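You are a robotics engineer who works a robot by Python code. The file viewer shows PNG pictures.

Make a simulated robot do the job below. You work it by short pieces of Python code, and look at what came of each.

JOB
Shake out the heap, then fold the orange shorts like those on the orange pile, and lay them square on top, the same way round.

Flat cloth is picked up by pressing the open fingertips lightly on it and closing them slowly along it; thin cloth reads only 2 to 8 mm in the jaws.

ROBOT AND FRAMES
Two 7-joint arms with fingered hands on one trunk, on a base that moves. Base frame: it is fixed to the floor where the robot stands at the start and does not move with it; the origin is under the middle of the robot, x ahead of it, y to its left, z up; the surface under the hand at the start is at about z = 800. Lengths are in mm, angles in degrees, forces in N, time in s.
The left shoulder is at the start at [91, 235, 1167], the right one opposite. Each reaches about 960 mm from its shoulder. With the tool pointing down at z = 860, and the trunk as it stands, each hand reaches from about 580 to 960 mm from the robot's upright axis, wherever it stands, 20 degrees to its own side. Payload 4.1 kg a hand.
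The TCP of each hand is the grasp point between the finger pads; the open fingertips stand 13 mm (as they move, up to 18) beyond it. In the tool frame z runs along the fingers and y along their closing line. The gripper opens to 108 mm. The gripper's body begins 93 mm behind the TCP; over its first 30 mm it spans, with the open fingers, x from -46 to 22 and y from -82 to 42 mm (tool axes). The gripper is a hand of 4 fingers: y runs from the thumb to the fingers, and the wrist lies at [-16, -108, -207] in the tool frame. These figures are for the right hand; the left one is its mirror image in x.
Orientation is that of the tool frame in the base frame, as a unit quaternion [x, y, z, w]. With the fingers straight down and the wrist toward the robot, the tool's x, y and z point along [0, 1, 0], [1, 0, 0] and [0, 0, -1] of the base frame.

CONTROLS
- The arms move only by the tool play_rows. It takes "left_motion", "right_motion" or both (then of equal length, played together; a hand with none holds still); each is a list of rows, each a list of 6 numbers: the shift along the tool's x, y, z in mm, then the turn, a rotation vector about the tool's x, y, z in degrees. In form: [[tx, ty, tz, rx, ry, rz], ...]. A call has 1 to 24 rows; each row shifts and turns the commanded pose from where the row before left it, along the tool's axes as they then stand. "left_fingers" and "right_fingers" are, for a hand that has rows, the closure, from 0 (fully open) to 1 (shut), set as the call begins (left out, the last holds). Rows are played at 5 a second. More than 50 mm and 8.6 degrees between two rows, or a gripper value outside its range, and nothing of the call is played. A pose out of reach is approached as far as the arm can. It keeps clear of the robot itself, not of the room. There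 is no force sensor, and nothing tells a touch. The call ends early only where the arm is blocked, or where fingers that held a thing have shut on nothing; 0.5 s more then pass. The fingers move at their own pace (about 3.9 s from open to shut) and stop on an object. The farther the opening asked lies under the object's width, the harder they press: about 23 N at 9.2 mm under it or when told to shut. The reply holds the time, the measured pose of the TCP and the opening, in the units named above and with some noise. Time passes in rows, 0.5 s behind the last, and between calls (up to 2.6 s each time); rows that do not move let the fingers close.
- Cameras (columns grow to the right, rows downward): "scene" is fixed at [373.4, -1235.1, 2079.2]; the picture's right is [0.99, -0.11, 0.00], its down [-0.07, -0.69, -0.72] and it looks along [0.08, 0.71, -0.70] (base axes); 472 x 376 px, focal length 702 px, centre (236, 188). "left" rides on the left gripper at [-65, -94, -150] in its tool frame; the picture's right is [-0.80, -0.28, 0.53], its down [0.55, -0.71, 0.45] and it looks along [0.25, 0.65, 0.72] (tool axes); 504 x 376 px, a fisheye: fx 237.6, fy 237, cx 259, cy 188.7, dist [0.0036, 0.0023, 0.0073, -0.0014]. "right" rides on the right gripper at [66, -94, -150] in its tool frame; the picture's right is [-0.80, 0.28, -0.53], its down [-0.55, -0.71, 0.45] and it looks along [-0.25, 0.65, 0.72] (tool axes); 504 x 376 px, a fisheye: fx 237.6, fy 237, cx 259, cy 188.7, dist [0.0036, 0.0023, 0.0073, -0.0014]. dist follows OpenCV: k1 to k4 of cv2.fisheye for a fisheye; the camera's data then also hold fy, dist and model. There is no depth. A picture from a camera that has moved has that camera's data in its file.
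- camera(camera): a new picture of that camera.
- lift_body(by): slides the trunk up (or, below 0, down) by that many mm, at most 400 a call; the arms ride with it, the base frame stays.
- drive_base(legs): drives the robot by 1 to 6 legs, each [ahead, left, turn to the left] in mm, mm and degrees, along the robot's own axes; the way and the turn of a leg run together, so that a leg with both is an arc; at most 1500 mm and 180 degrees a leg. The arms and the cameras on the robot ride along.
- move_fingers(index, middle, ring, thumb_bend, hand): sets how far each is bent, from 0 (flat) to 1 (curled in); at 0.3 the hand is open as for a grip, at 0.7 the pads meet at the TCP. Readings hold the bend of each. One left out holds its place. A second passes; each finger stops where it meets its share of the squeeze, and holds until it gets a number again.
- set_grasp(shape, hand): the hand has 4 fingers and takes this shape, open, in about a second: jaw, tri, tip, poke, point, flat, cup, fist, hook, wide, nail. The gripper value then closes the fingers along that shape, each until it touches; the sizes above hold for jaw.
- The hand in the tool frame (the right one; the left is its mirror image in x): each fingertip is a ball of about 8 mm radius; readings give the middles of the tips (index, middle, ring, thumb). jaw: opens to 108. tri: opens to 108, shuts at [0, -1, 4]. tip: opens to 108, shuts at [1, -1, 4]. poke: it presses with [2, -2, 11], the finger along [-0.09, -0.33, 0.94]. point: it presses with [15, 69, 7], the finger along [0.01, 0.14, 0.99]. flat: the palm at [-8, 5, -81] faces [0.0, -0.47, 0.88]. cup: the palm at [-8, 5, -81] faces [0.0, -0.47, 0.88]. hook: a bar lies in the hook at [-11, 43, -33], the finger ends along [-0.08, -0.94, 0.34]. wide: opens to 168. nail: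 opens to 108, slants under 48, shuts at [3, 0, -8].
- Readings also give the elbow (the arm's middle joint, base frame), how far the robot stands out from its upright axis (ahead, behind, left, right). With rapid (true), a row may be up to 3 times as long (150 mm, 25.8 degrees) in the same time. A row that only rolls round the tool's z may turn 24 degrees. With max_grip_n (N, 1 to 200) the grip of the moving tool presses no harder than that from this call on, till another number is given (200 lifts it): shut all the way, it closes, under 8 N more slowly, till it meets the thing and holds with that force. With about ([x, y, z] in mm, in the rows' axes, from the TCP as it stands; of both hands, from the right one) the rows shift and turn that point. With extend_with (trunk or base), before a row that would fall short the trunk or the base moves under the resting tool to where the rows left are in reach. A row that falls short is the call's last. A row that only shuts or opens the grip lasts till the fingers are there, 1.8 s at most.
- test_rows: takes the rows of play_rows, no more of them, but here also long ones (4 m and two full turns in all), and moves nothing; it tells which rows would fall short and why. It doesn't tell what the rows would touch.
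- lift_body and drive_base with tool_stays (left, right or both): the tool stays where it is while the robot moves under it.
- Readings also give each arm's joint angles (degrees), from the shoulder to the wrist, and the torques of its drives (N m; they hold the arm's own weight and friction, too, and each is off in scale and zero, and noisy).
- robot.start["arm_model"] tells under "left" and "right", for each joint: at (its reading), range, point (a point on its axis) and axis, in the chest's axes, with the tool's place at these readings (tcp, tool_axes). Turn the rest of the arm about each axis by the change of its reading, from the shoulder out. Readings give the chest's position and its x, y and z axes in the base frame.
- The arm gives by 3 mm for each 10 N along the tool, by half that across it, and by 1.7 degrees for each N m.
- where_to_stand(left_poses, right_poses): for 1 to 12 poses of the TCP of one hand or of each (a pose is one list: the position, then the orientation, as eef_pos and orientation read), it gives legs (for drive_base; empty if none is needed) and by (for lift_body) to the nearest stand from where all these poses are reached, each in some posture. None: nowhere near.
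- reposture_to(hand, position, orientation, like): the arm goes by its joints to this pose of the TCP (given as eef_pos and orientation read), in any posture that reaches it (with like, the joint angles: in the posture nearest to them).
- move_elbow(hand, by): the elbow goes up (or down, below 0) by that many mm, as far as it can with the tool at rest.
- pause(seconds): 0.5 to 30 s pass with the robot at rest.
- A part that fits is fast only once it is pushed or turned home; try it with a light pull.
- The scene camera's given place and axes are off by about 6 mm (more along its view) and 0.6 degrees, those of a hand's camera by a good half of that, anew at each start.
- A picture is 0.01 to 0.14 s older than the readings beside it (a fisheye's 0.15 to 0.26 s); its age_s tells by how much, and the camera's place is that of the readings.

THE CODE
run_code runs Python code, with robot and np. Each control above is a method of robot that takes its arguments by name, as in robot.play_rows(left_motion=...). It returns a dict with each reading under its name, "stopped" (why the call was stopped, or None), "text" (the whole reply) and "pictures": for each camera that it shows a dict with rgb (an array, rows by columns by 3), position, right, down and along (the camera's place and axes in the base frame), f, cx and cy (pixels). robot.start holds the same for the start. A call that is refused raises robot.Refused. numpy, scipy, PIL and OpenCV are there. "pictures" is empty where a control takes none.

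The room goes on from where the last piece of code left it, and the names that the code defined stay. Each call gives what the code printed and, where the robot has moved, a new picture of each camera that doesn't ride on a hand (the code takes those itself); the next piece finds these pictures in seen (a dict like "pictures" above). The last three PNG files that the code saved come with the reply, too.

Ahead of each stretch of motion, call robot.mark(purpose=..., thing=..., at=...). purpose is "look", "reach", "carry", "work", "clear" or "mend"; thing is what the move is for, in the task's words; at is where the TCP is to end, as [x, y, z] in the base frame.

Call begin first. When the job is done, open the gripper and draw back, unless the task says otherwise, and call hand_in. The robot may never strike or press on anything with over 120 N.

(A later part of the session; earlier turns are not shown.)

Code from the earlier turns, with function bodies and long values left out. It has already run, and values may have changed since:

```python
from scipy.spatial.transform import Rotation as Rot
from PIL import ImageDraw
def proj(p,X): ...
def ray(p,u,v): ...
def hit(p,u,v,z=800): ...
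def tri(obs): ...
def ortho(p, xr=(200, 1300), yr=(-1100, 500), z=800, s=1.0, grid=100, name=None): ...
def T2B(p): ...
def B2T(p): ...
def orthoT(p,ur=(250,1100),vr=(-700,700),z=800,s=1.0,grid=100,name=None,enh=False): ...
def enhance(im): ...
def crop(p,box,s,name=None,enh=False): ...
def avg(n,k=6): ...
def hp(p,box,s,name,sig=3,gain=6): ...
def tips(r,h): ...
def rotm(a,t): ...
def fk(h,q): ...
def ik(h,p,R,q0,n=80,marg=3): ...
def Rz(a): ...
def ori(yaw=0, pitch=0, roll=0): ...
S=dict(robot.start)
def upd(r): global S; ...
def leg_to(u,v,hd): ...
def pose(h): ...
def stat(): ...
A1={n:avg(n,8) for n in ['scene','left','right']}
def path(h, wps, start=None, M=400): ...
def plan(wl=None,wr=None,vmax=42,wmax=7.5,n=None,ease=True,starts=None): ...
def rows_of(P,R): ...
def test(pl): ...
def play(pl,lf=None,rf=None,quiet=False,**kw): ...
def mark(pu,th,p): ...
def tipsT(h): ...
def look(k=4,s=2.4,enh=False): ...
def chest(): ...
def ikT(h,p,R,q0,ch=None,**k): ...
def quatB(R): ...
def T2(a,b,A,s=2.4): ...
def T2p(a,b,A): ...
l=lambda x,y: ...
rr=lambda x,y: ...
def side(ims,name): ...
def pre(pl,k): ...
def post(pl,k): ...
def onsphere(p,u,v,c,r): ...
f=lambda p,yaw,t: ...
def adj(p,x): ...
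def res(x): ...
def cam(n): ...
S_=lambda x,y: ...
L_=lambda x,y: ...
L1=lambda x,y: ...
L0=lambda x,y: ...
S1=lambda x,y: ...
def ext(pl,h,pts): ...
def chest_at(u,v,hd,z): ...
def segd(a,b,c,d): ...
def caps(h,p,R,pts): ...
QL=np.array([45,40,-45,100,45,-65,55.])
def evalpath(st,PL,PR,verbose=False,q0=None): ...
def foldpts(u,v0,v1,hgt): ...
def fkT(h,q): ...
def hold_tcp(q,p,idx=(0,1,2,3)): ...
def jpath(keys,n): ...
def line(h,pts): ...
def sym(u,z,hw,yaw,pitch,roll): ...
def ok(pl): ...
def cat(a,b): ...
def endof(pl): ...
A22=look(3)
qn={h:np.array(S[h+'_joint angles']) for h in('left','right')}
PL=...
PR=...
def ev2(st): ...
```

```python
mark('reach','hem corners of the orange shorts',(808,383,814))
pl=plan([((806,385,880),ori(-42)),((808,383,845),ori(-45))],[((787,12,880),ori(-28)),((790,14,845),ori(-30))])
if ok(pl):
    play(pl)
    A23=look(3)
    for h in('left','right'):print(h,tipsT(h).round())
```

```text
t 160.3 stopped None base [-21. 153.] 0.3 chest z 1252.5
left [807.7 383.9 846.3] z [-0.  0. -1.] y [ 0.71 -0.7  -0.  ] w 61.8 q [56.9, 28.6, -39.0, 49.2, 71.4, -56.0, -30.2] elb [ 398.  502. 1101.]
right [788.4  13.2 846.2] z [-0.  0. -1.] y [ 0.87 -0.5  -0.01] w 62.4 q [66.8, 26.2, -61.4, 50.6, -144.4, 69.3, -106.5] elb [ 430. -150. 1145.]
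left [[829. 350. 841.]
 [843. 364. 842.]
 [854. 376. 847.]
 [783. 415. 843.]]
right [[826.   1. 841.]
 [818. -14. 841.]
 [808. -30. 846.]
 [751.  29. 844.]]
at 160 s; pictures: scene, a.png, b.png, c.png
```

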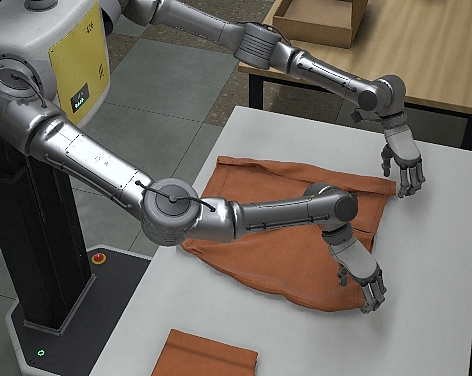

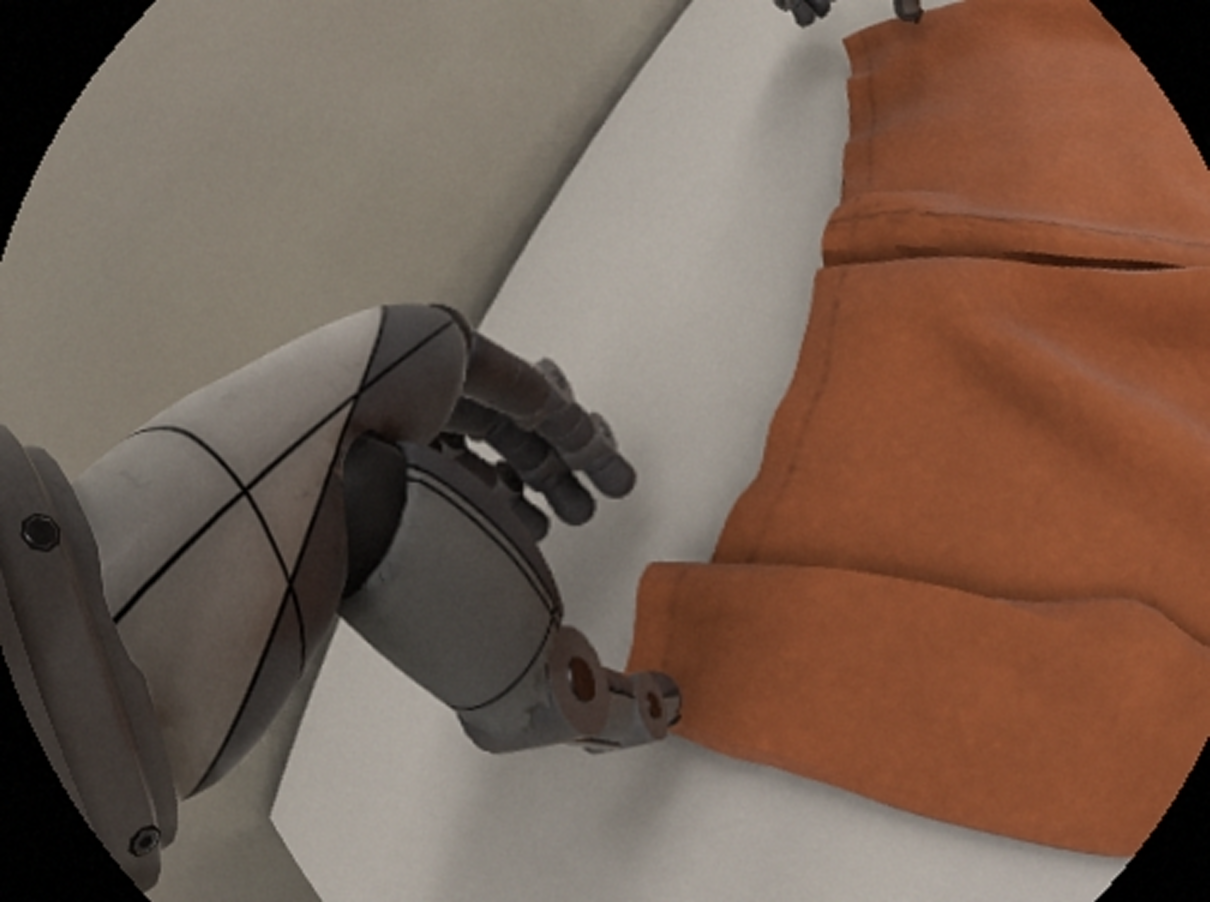

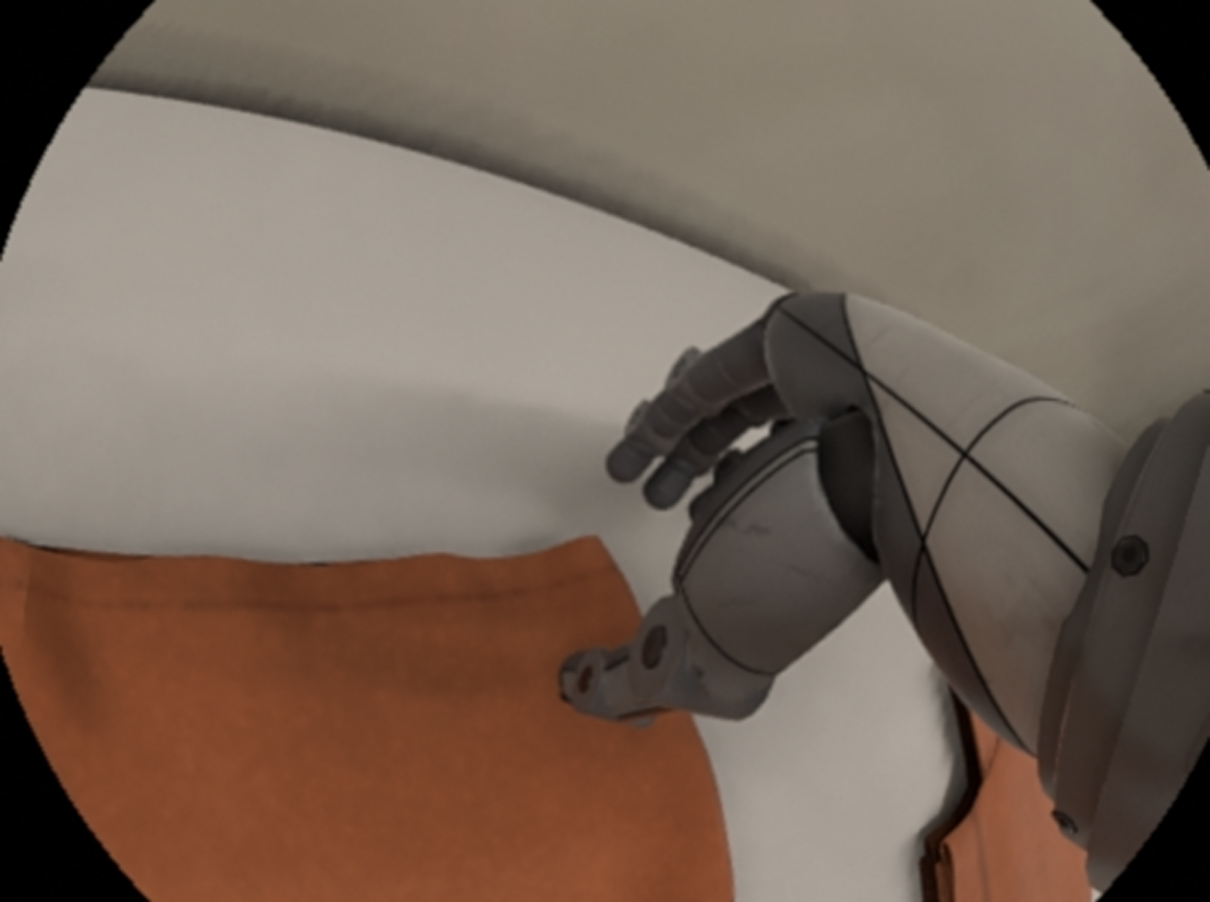

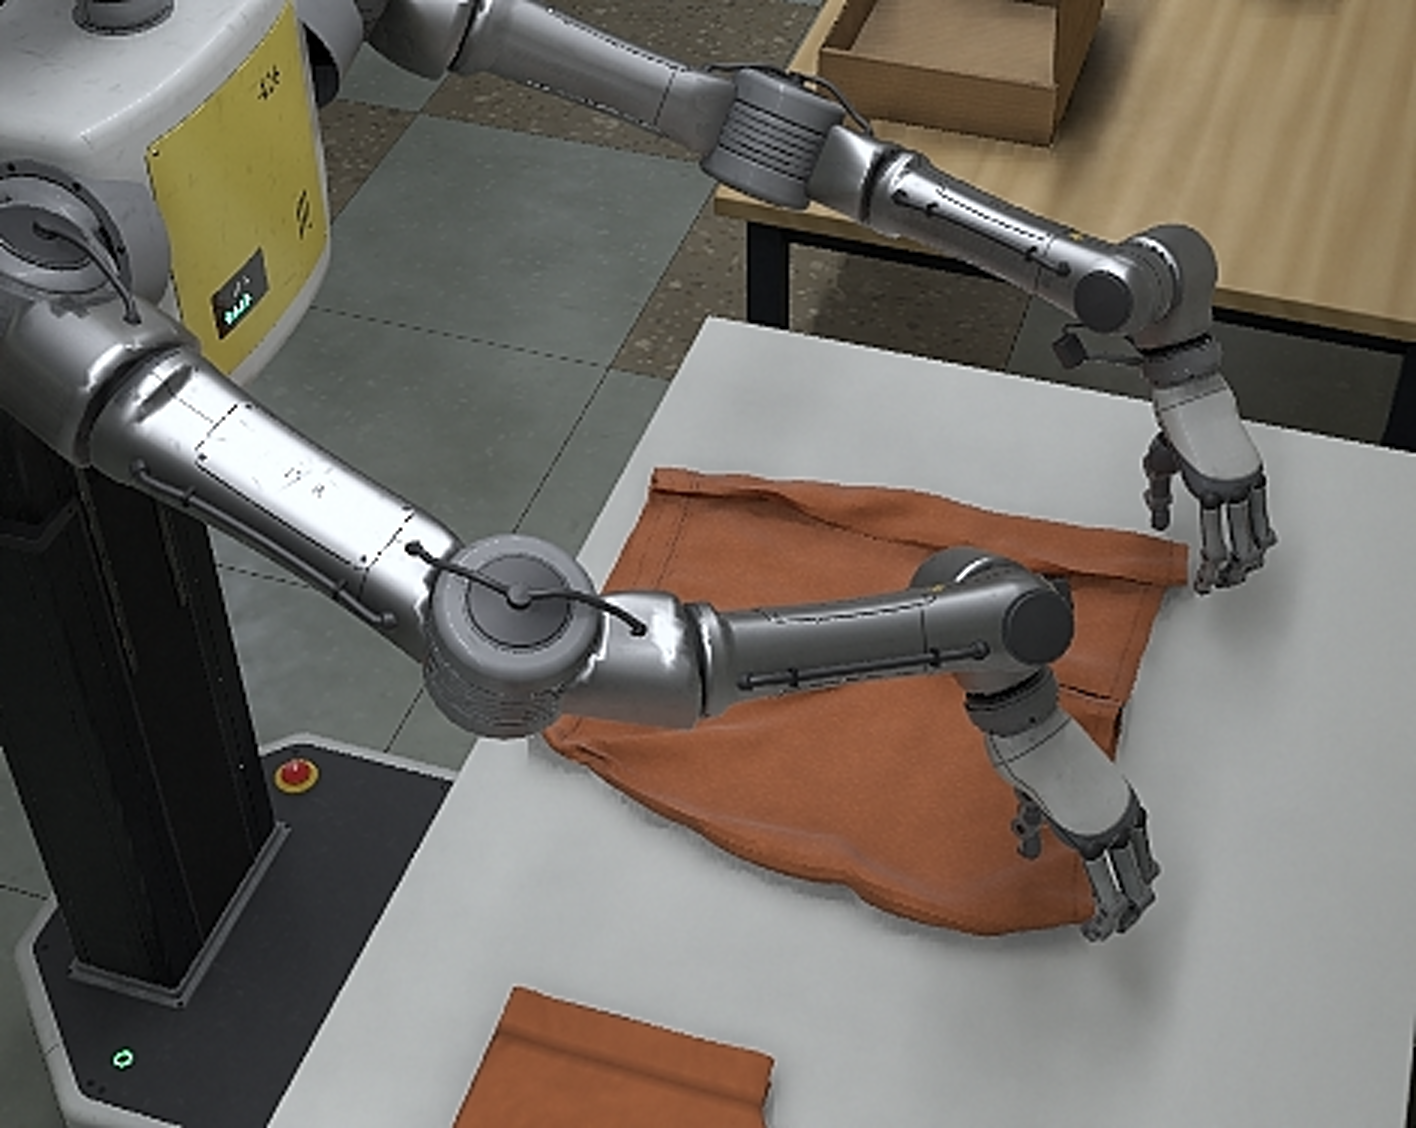

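```python
def tr(*o):
    X,e=tri([(p,(u+.5)/s-.5,(v+.5)/s-.5) for p,u,v,s in o]);return B2T(X).round(1),np.round(e,1)
print('L corner',tr((A22['left'],724,458,2.4),(A23['left'],645,563,2.4),(A23['scene'],1187,583,3)))
print('R corner',tr((A22['right'],495,478,2.4),(A23['right'],597,536,2.4),(A22['scene'],1093,921,3),(A23['left'],843,39,2.4)))
def withtips(p,h,ur,vr,z,s=4):
    I=orthoT(p,ur,vr,z,s,grid=20);D=ImageDraw.Draw(I)
    for t in list(tipsT(h))+[pose(h)[0]]:
        c=((vr[1]-t[1])*s,(ur[1]-t[0])*s);D.ellipse([c[0]-8*s,c[1]-8*s,c[0]+8*s,c[1]+8*s],outline=(0,255,0))
    return I
side([withtips(A23['left'],'left',(720,880),(320,460),815),withtips(A23['right'],'right',(700,860),(-60,80),815)],'a.png')
```

```text
L corner (array([818.6, 374.6, 817.1]), array([1. , 3.5, 4.5]))
R corner (array([808.1,   1.9, 820.4]), array([5.1, 0.9, 4.8, 3.4]))
at 160 s; pictures: a.png
```

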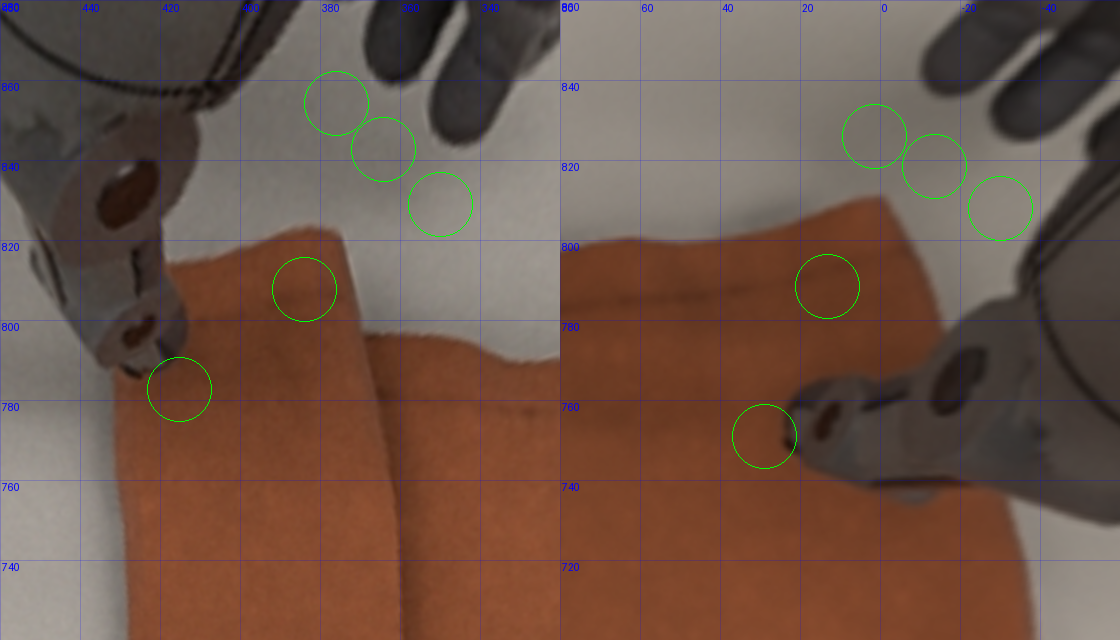

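```python
def goto_pts(d):
    out={}
    for h,(pts,R) in d.items():
        p0,R0=pose(h);out[h]=(np.vstack([p0]+[np.array(p,float) for p in pts]),Rot.from_matrix([R0]+[R]*len(pts)))
    return out
mark('reach','hem corners of the orange shorts',(811,381,816))
pl=goto_pts({'left':([(811,381,830),(811,381,821),(811,381,816)],ori(-45)),'right':([(790,14,830),(790,14,820),(790,14,813.5)],ori(-30))})
play(pl,quiet=True)
z=[[0]*6]*3
r=upd(robot.play_rows(left_motion=z,right_motion=z,left_fingers=1,right_fingers=1));stat()
A24=look(3)
```

```text
t 165.6 stopped None base [-21. 153.] 0.3 chest z 1252.1
left [811.1 380.9 816.8] z [-0.  0. -1.] y [ 0.71 -0.7  -0.  ] w 0.0 q [58.6, 24.6, -38.9, 39.3, 73.6, -53.2, -37.0] elb [ 406.  474. 1101.]
right [789.5  14.3 815. ] z [-0.   -0.01 -1.  ] y [ 0.87 -0.5   0.  ] w 0.0 q [66.7, 23.5, -64.6, 44.8, -143.8, 64.8, -105.9] elb [ 430. -133. 1136.]
at 166 s; pictures: scene, a.png, b.png, c.png
```

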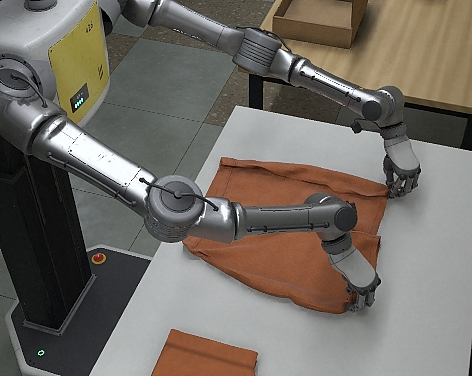

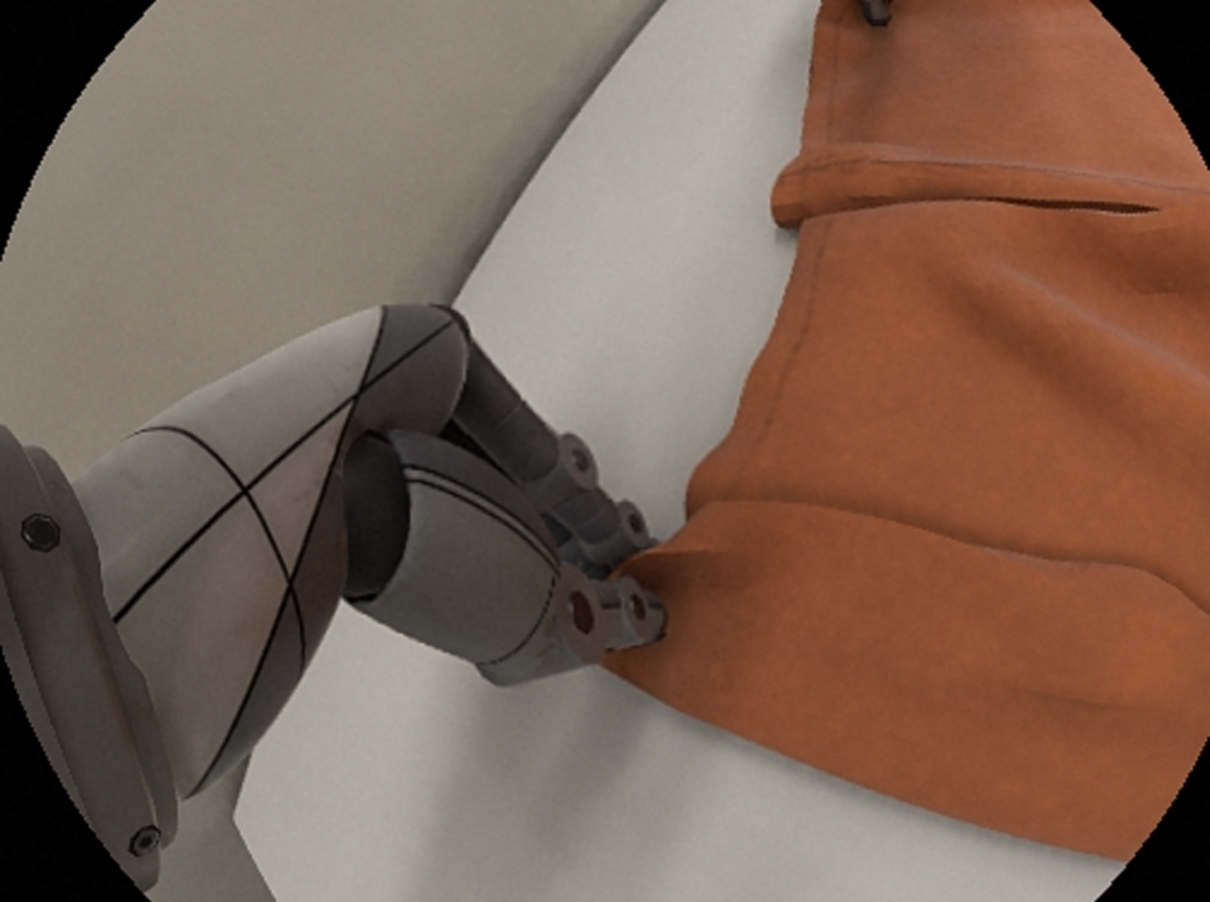

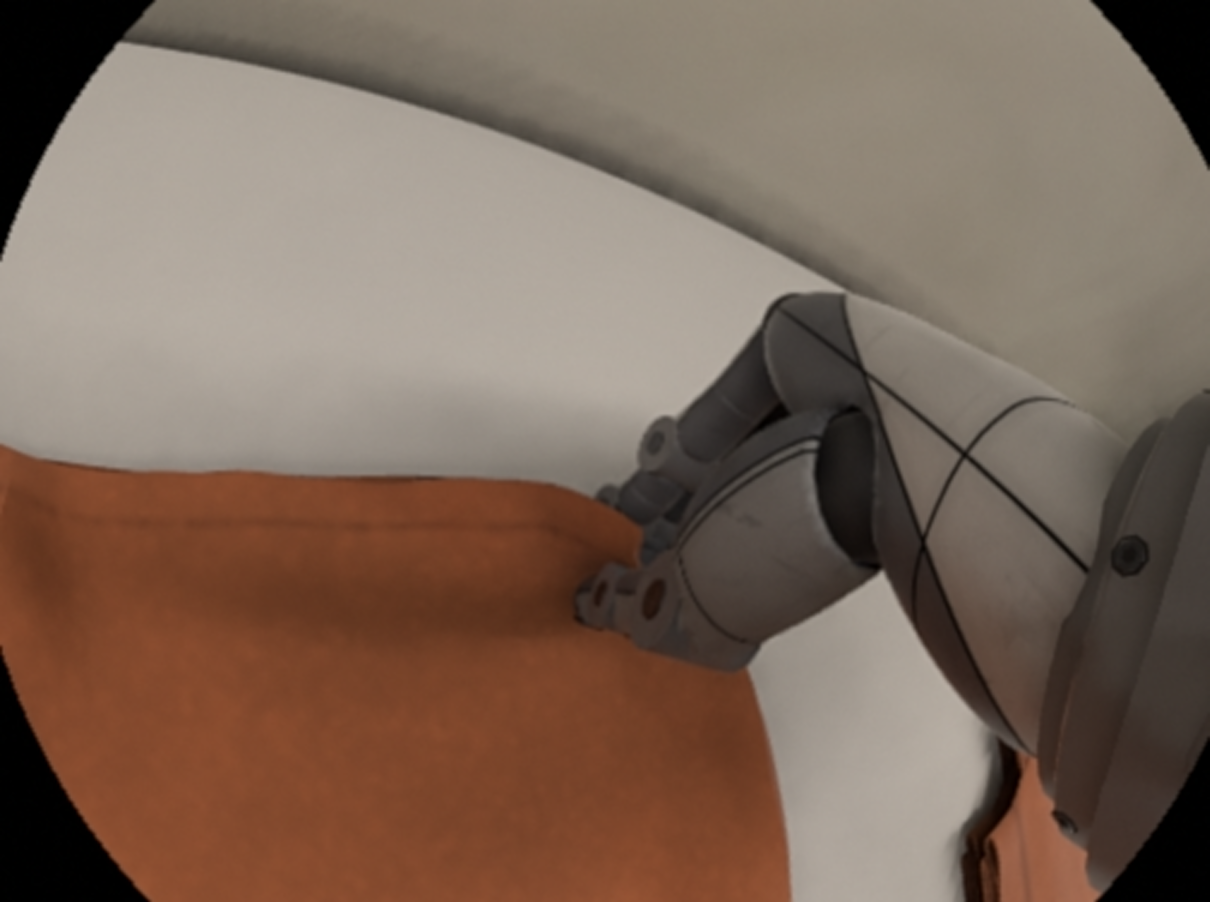

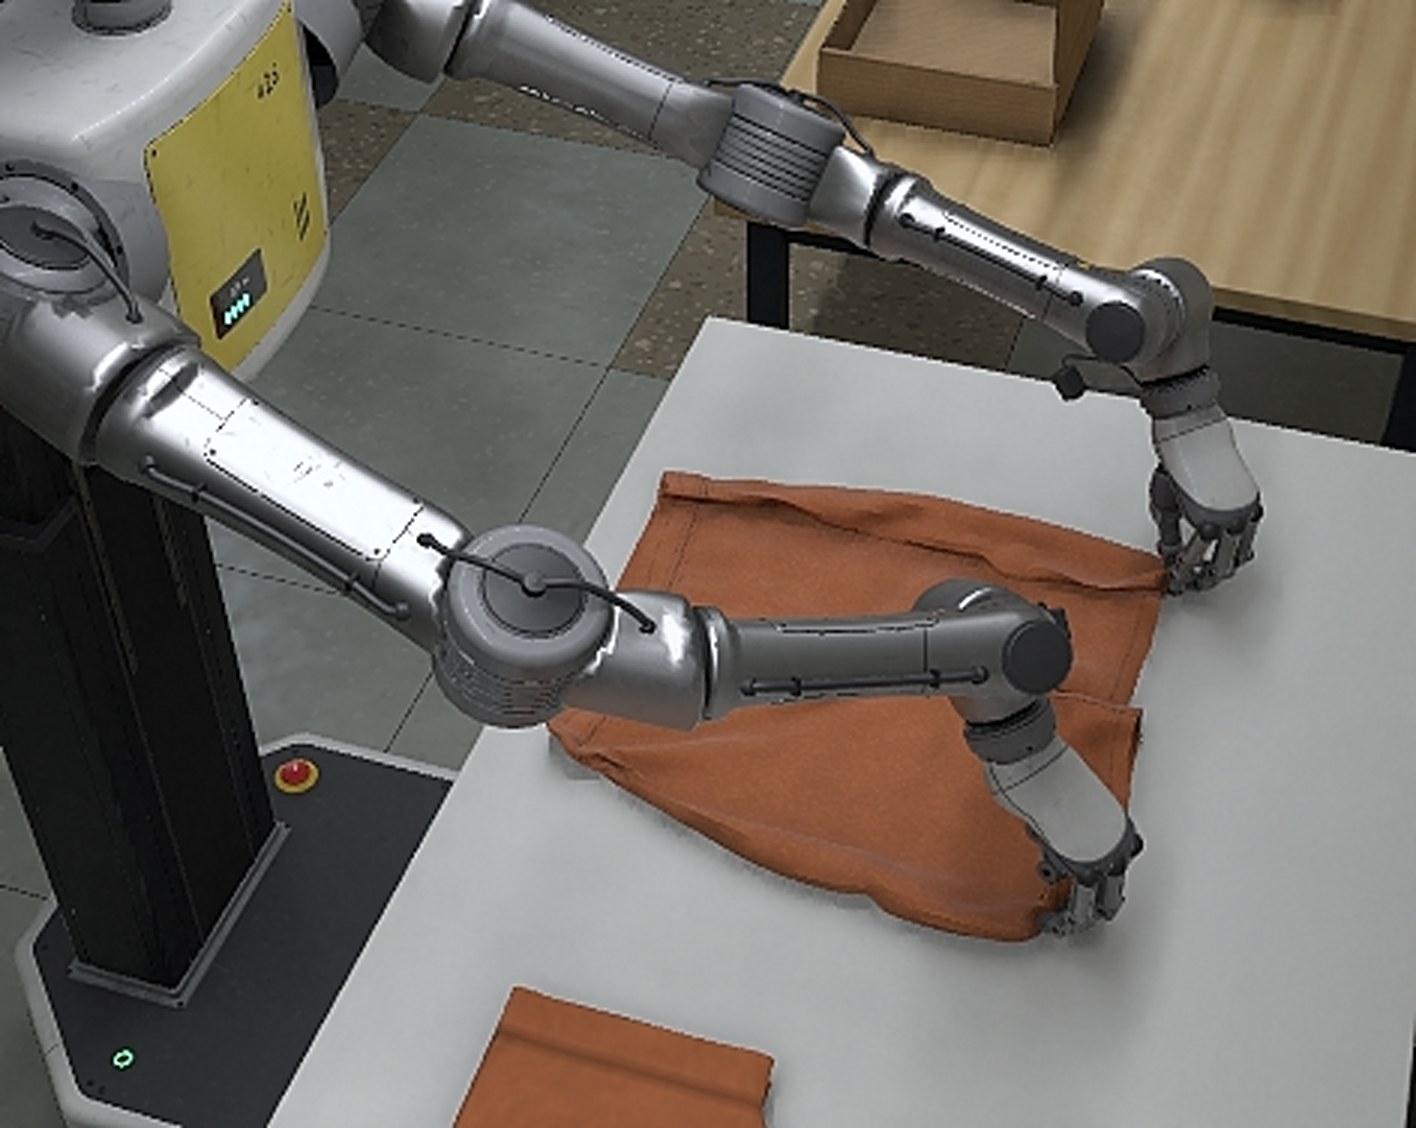

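```python
mark('work','orange shorts: spread flat',(790,440,930))
pl=plan([((806,395,870),ori(-45)),((790,440,930),ori(-45))],[((785,5,870),ori(-30)),((772,-30,935),ori(-33))],vmax=28)
if ok(pl):
    play(pl)
    A25=look(3)
```

```text
t 168.5 stopped None base [-21. 153.] 0.3 chest z 1252.0
left [789.4 440.5 928.6] z [-0. -0. -1.] y [ 0.7  -0.71  0.  ] w 0.0 q [55.0, 38.9, -34.2, 63.7, 73.2, -65.2, -25.9] elb [ 378.  568. 1120.]
right [772.  -30.3 932.9] z [ 0. -0. -1.] y [ 0.84 -0.54  0.01] w 0.0 q [71.5, 37.7, -64.3, 65.1, -137.1, 78.1, -102.4] elb [ 427. -212. 1199.]
at 168 s; pictures: scene, a.png, b.png, c.png
```

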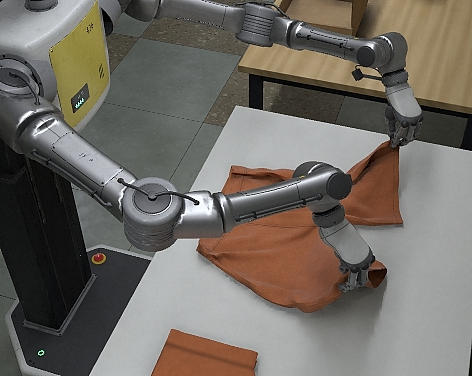

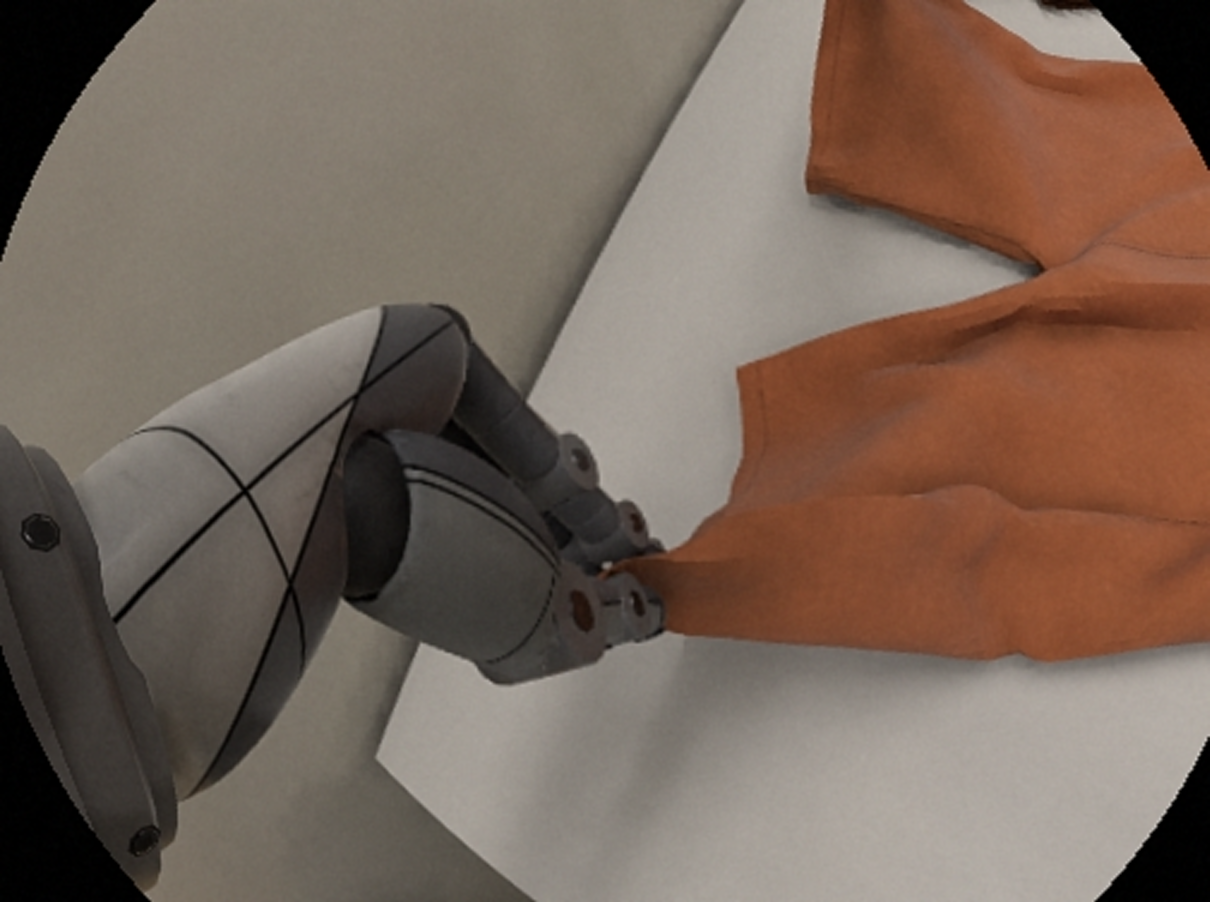

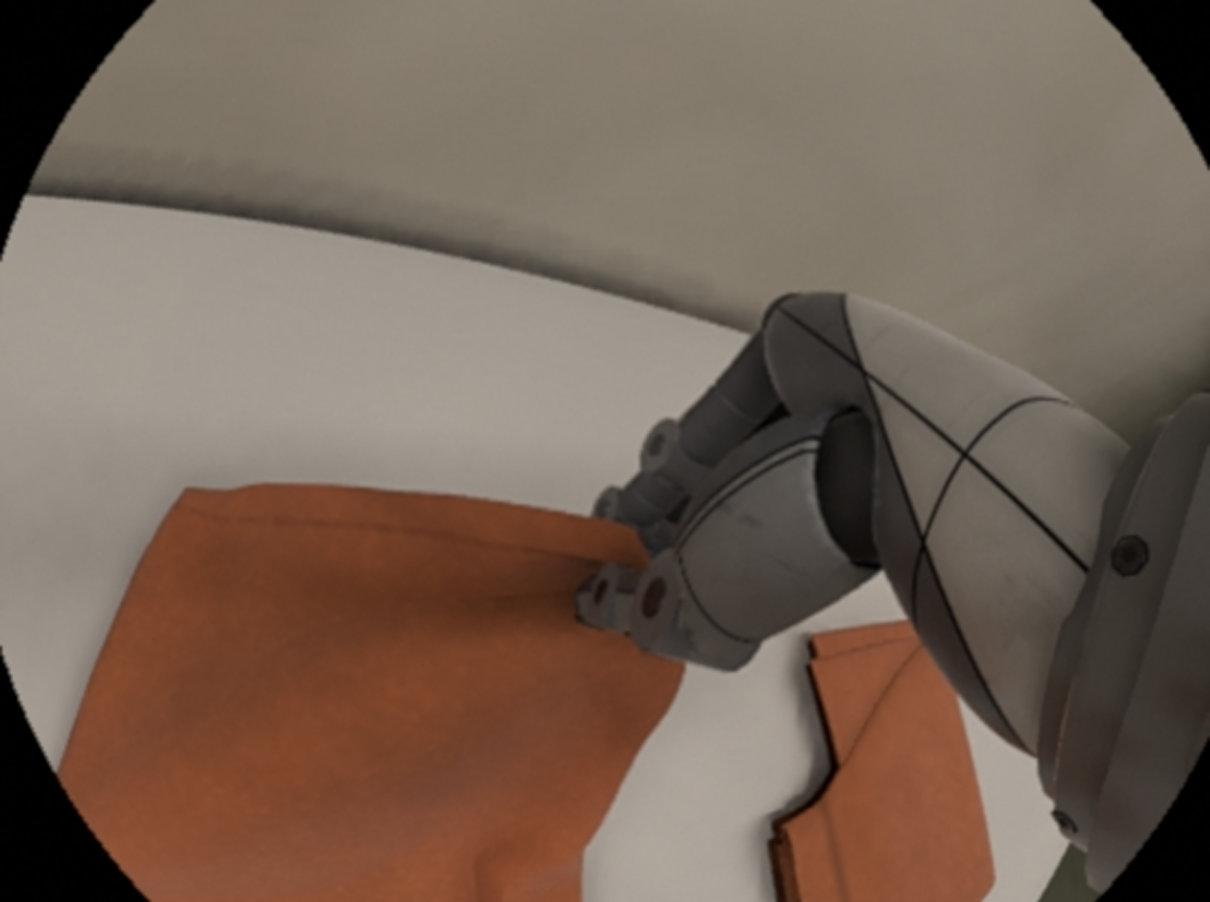

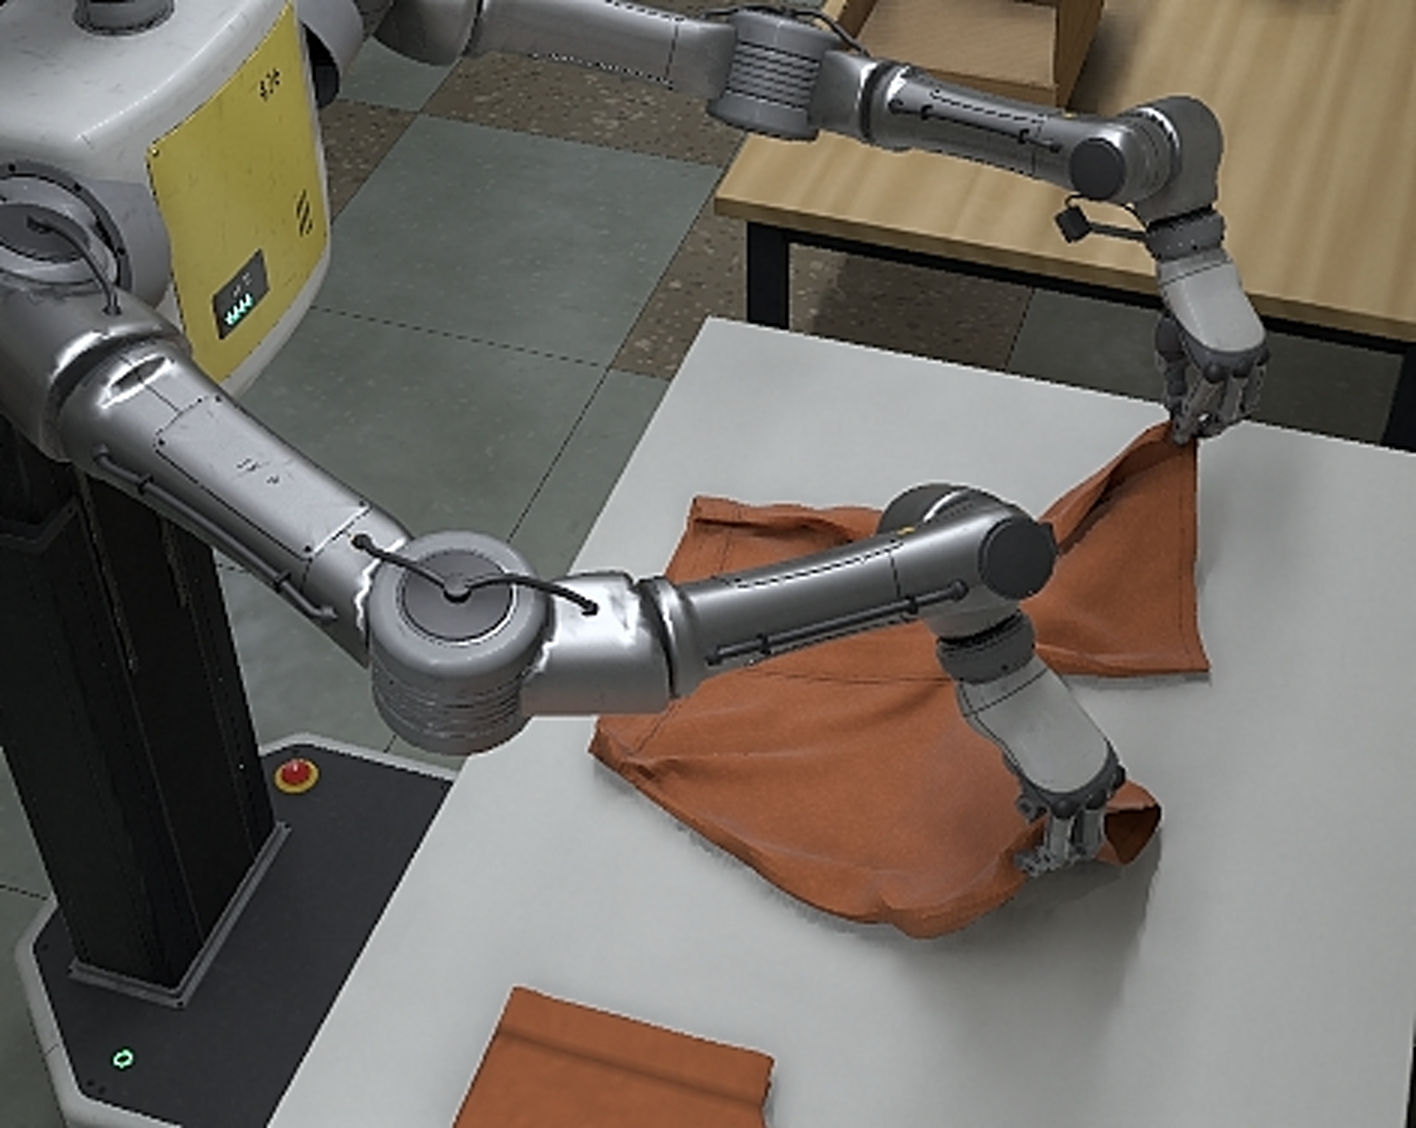

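```python
B=avg('scene',8)
crop(B,(330,110,430,240),9,'a.png',True);crop(B,(180,210,400,330),6,'b.png',True)
crop(avg('left',6),(230,100,504,300),5,'c.png',True)
print('L inner',tr((A25['left'],738,368,2.4),(A25['scene'],1210,671,3)))
for n,(x,y) in dict(wl=(694,499),wr=(590,750),wr2=(640,770),hipR=(925,935)).items():print(n,B2T(hit(B,x/3-.33,y/3-.33,808)).round())
```

```text
L inner (array([850.8, 282.9, 809. ]), array([1.6, 1.6]))
wl [380. 355. 808.]
wr [397.  48. 808.]
wr2 [441.  41. 808.]
hipR [693. -44. 808.]
at 168 s; pictures: a.png, b.png, c.png
```

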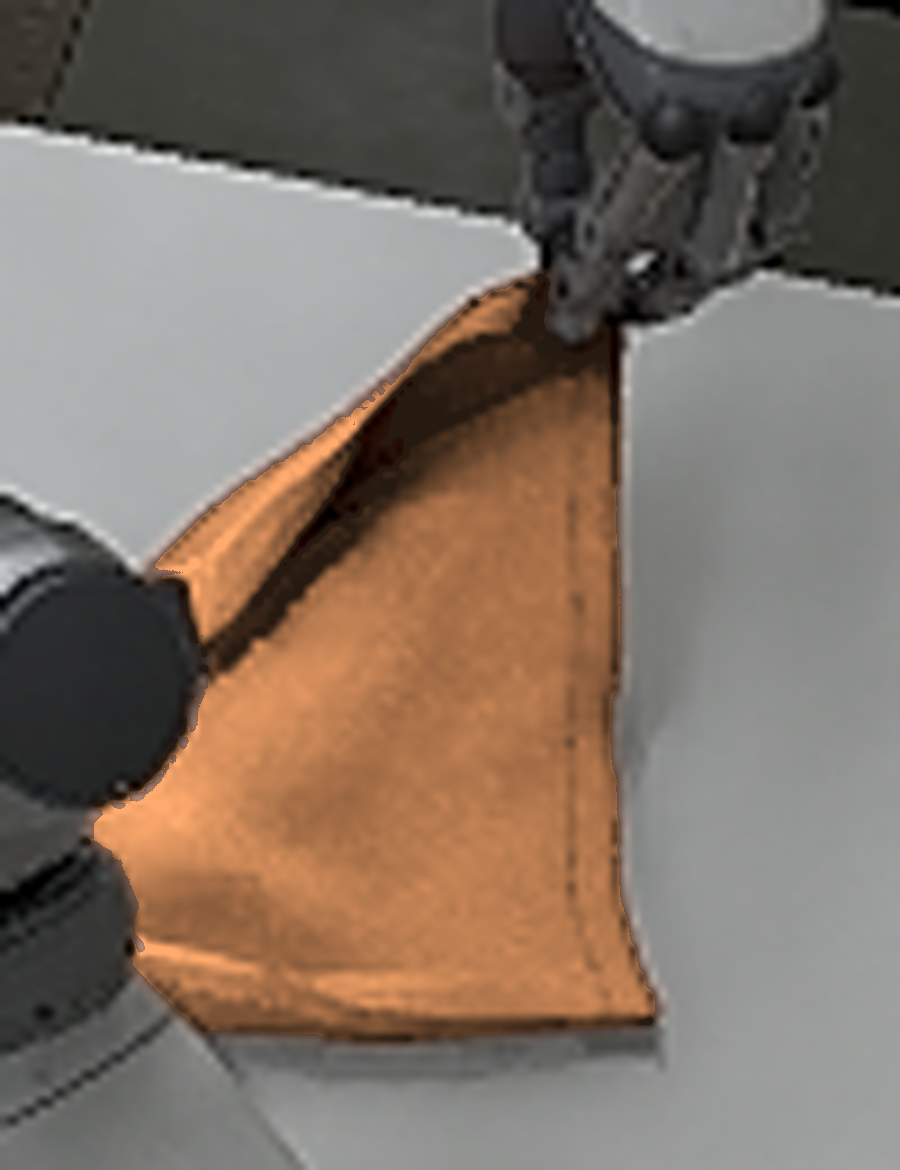

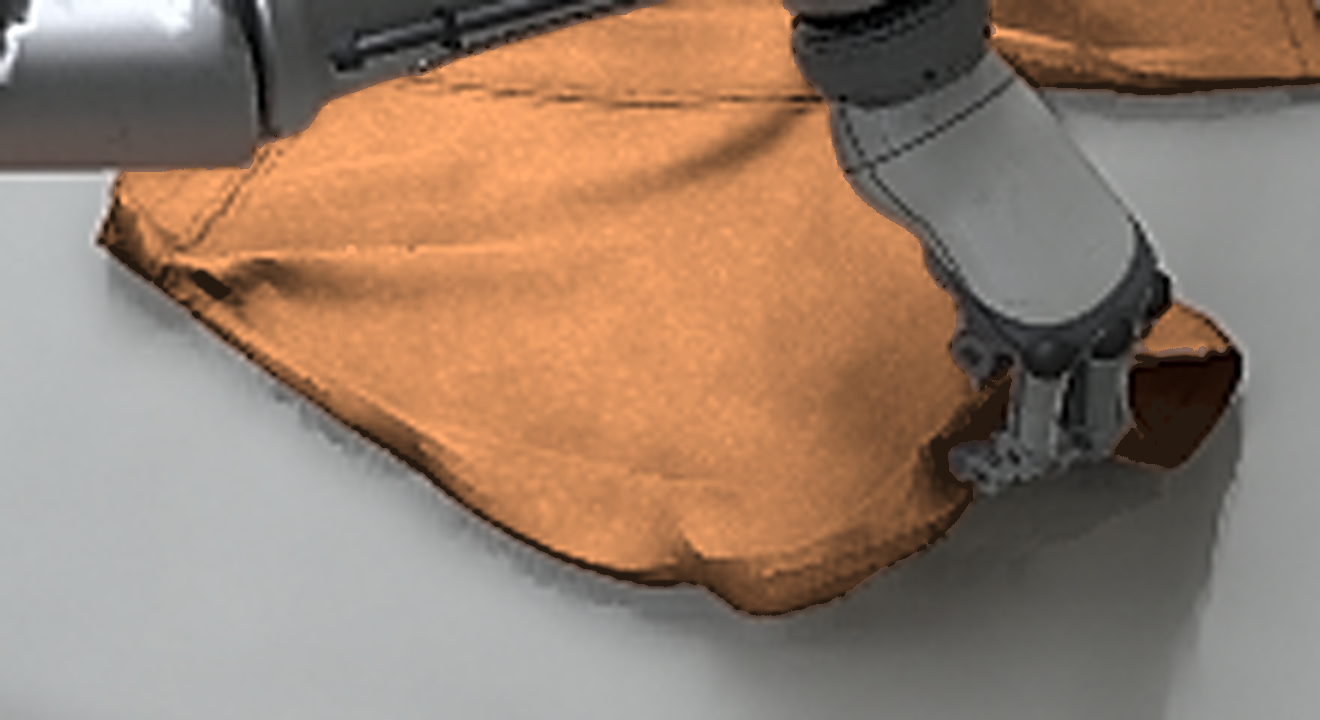

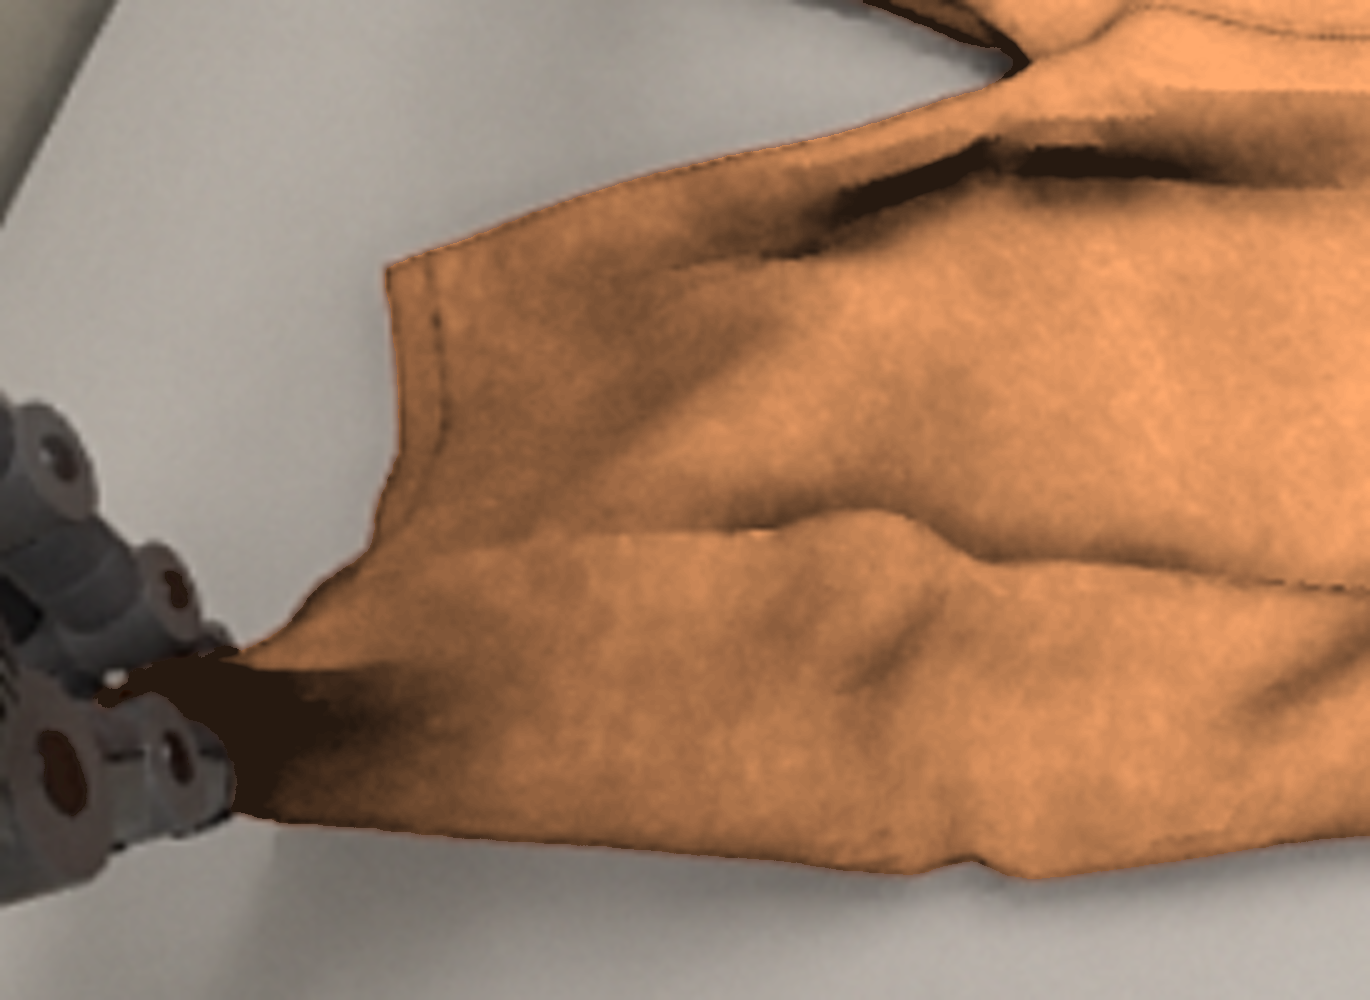

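```python
mark('work','orange shorts: spread flat',(812,445,824))
pl=plan([((803,446,880),ori(-42)),((812,445,824),ori(-38))],[((787,-52,880),ori(-32)),((795,-58,822),ori(-30))],vmax=25)
if ok(pl):
    play(pl)
    A26=look(3)
    orthoT(A26['scene'],(300,900),(-300,560),812,1.3,name='d.png')
```

```text
t 170.3 stopped None base [-21. 153.] 0.3 chest z 1252.2
left [813.4 444.9 823.4] z [ 0. -0. -1.] y [ 0.78 -0.62  0.  ] w 0.0 q [56.6, 28.8, -35.3, 40.4, 71.9, -53.3, -34.4] elb [ 396.  505. 1101.]
right [794.5 -57.3 821.9] z [-0.    0.01 -1.  ] y [ 0.86 -0.51 -0.01] w 0.0 q [64.9, 31.3, -64.4, 48.2, -140.2, 62.0, -109.5] elb [ 421. -185. 1142.]
at 170 s; pictures: scene, b.png, c.png, d.png
```

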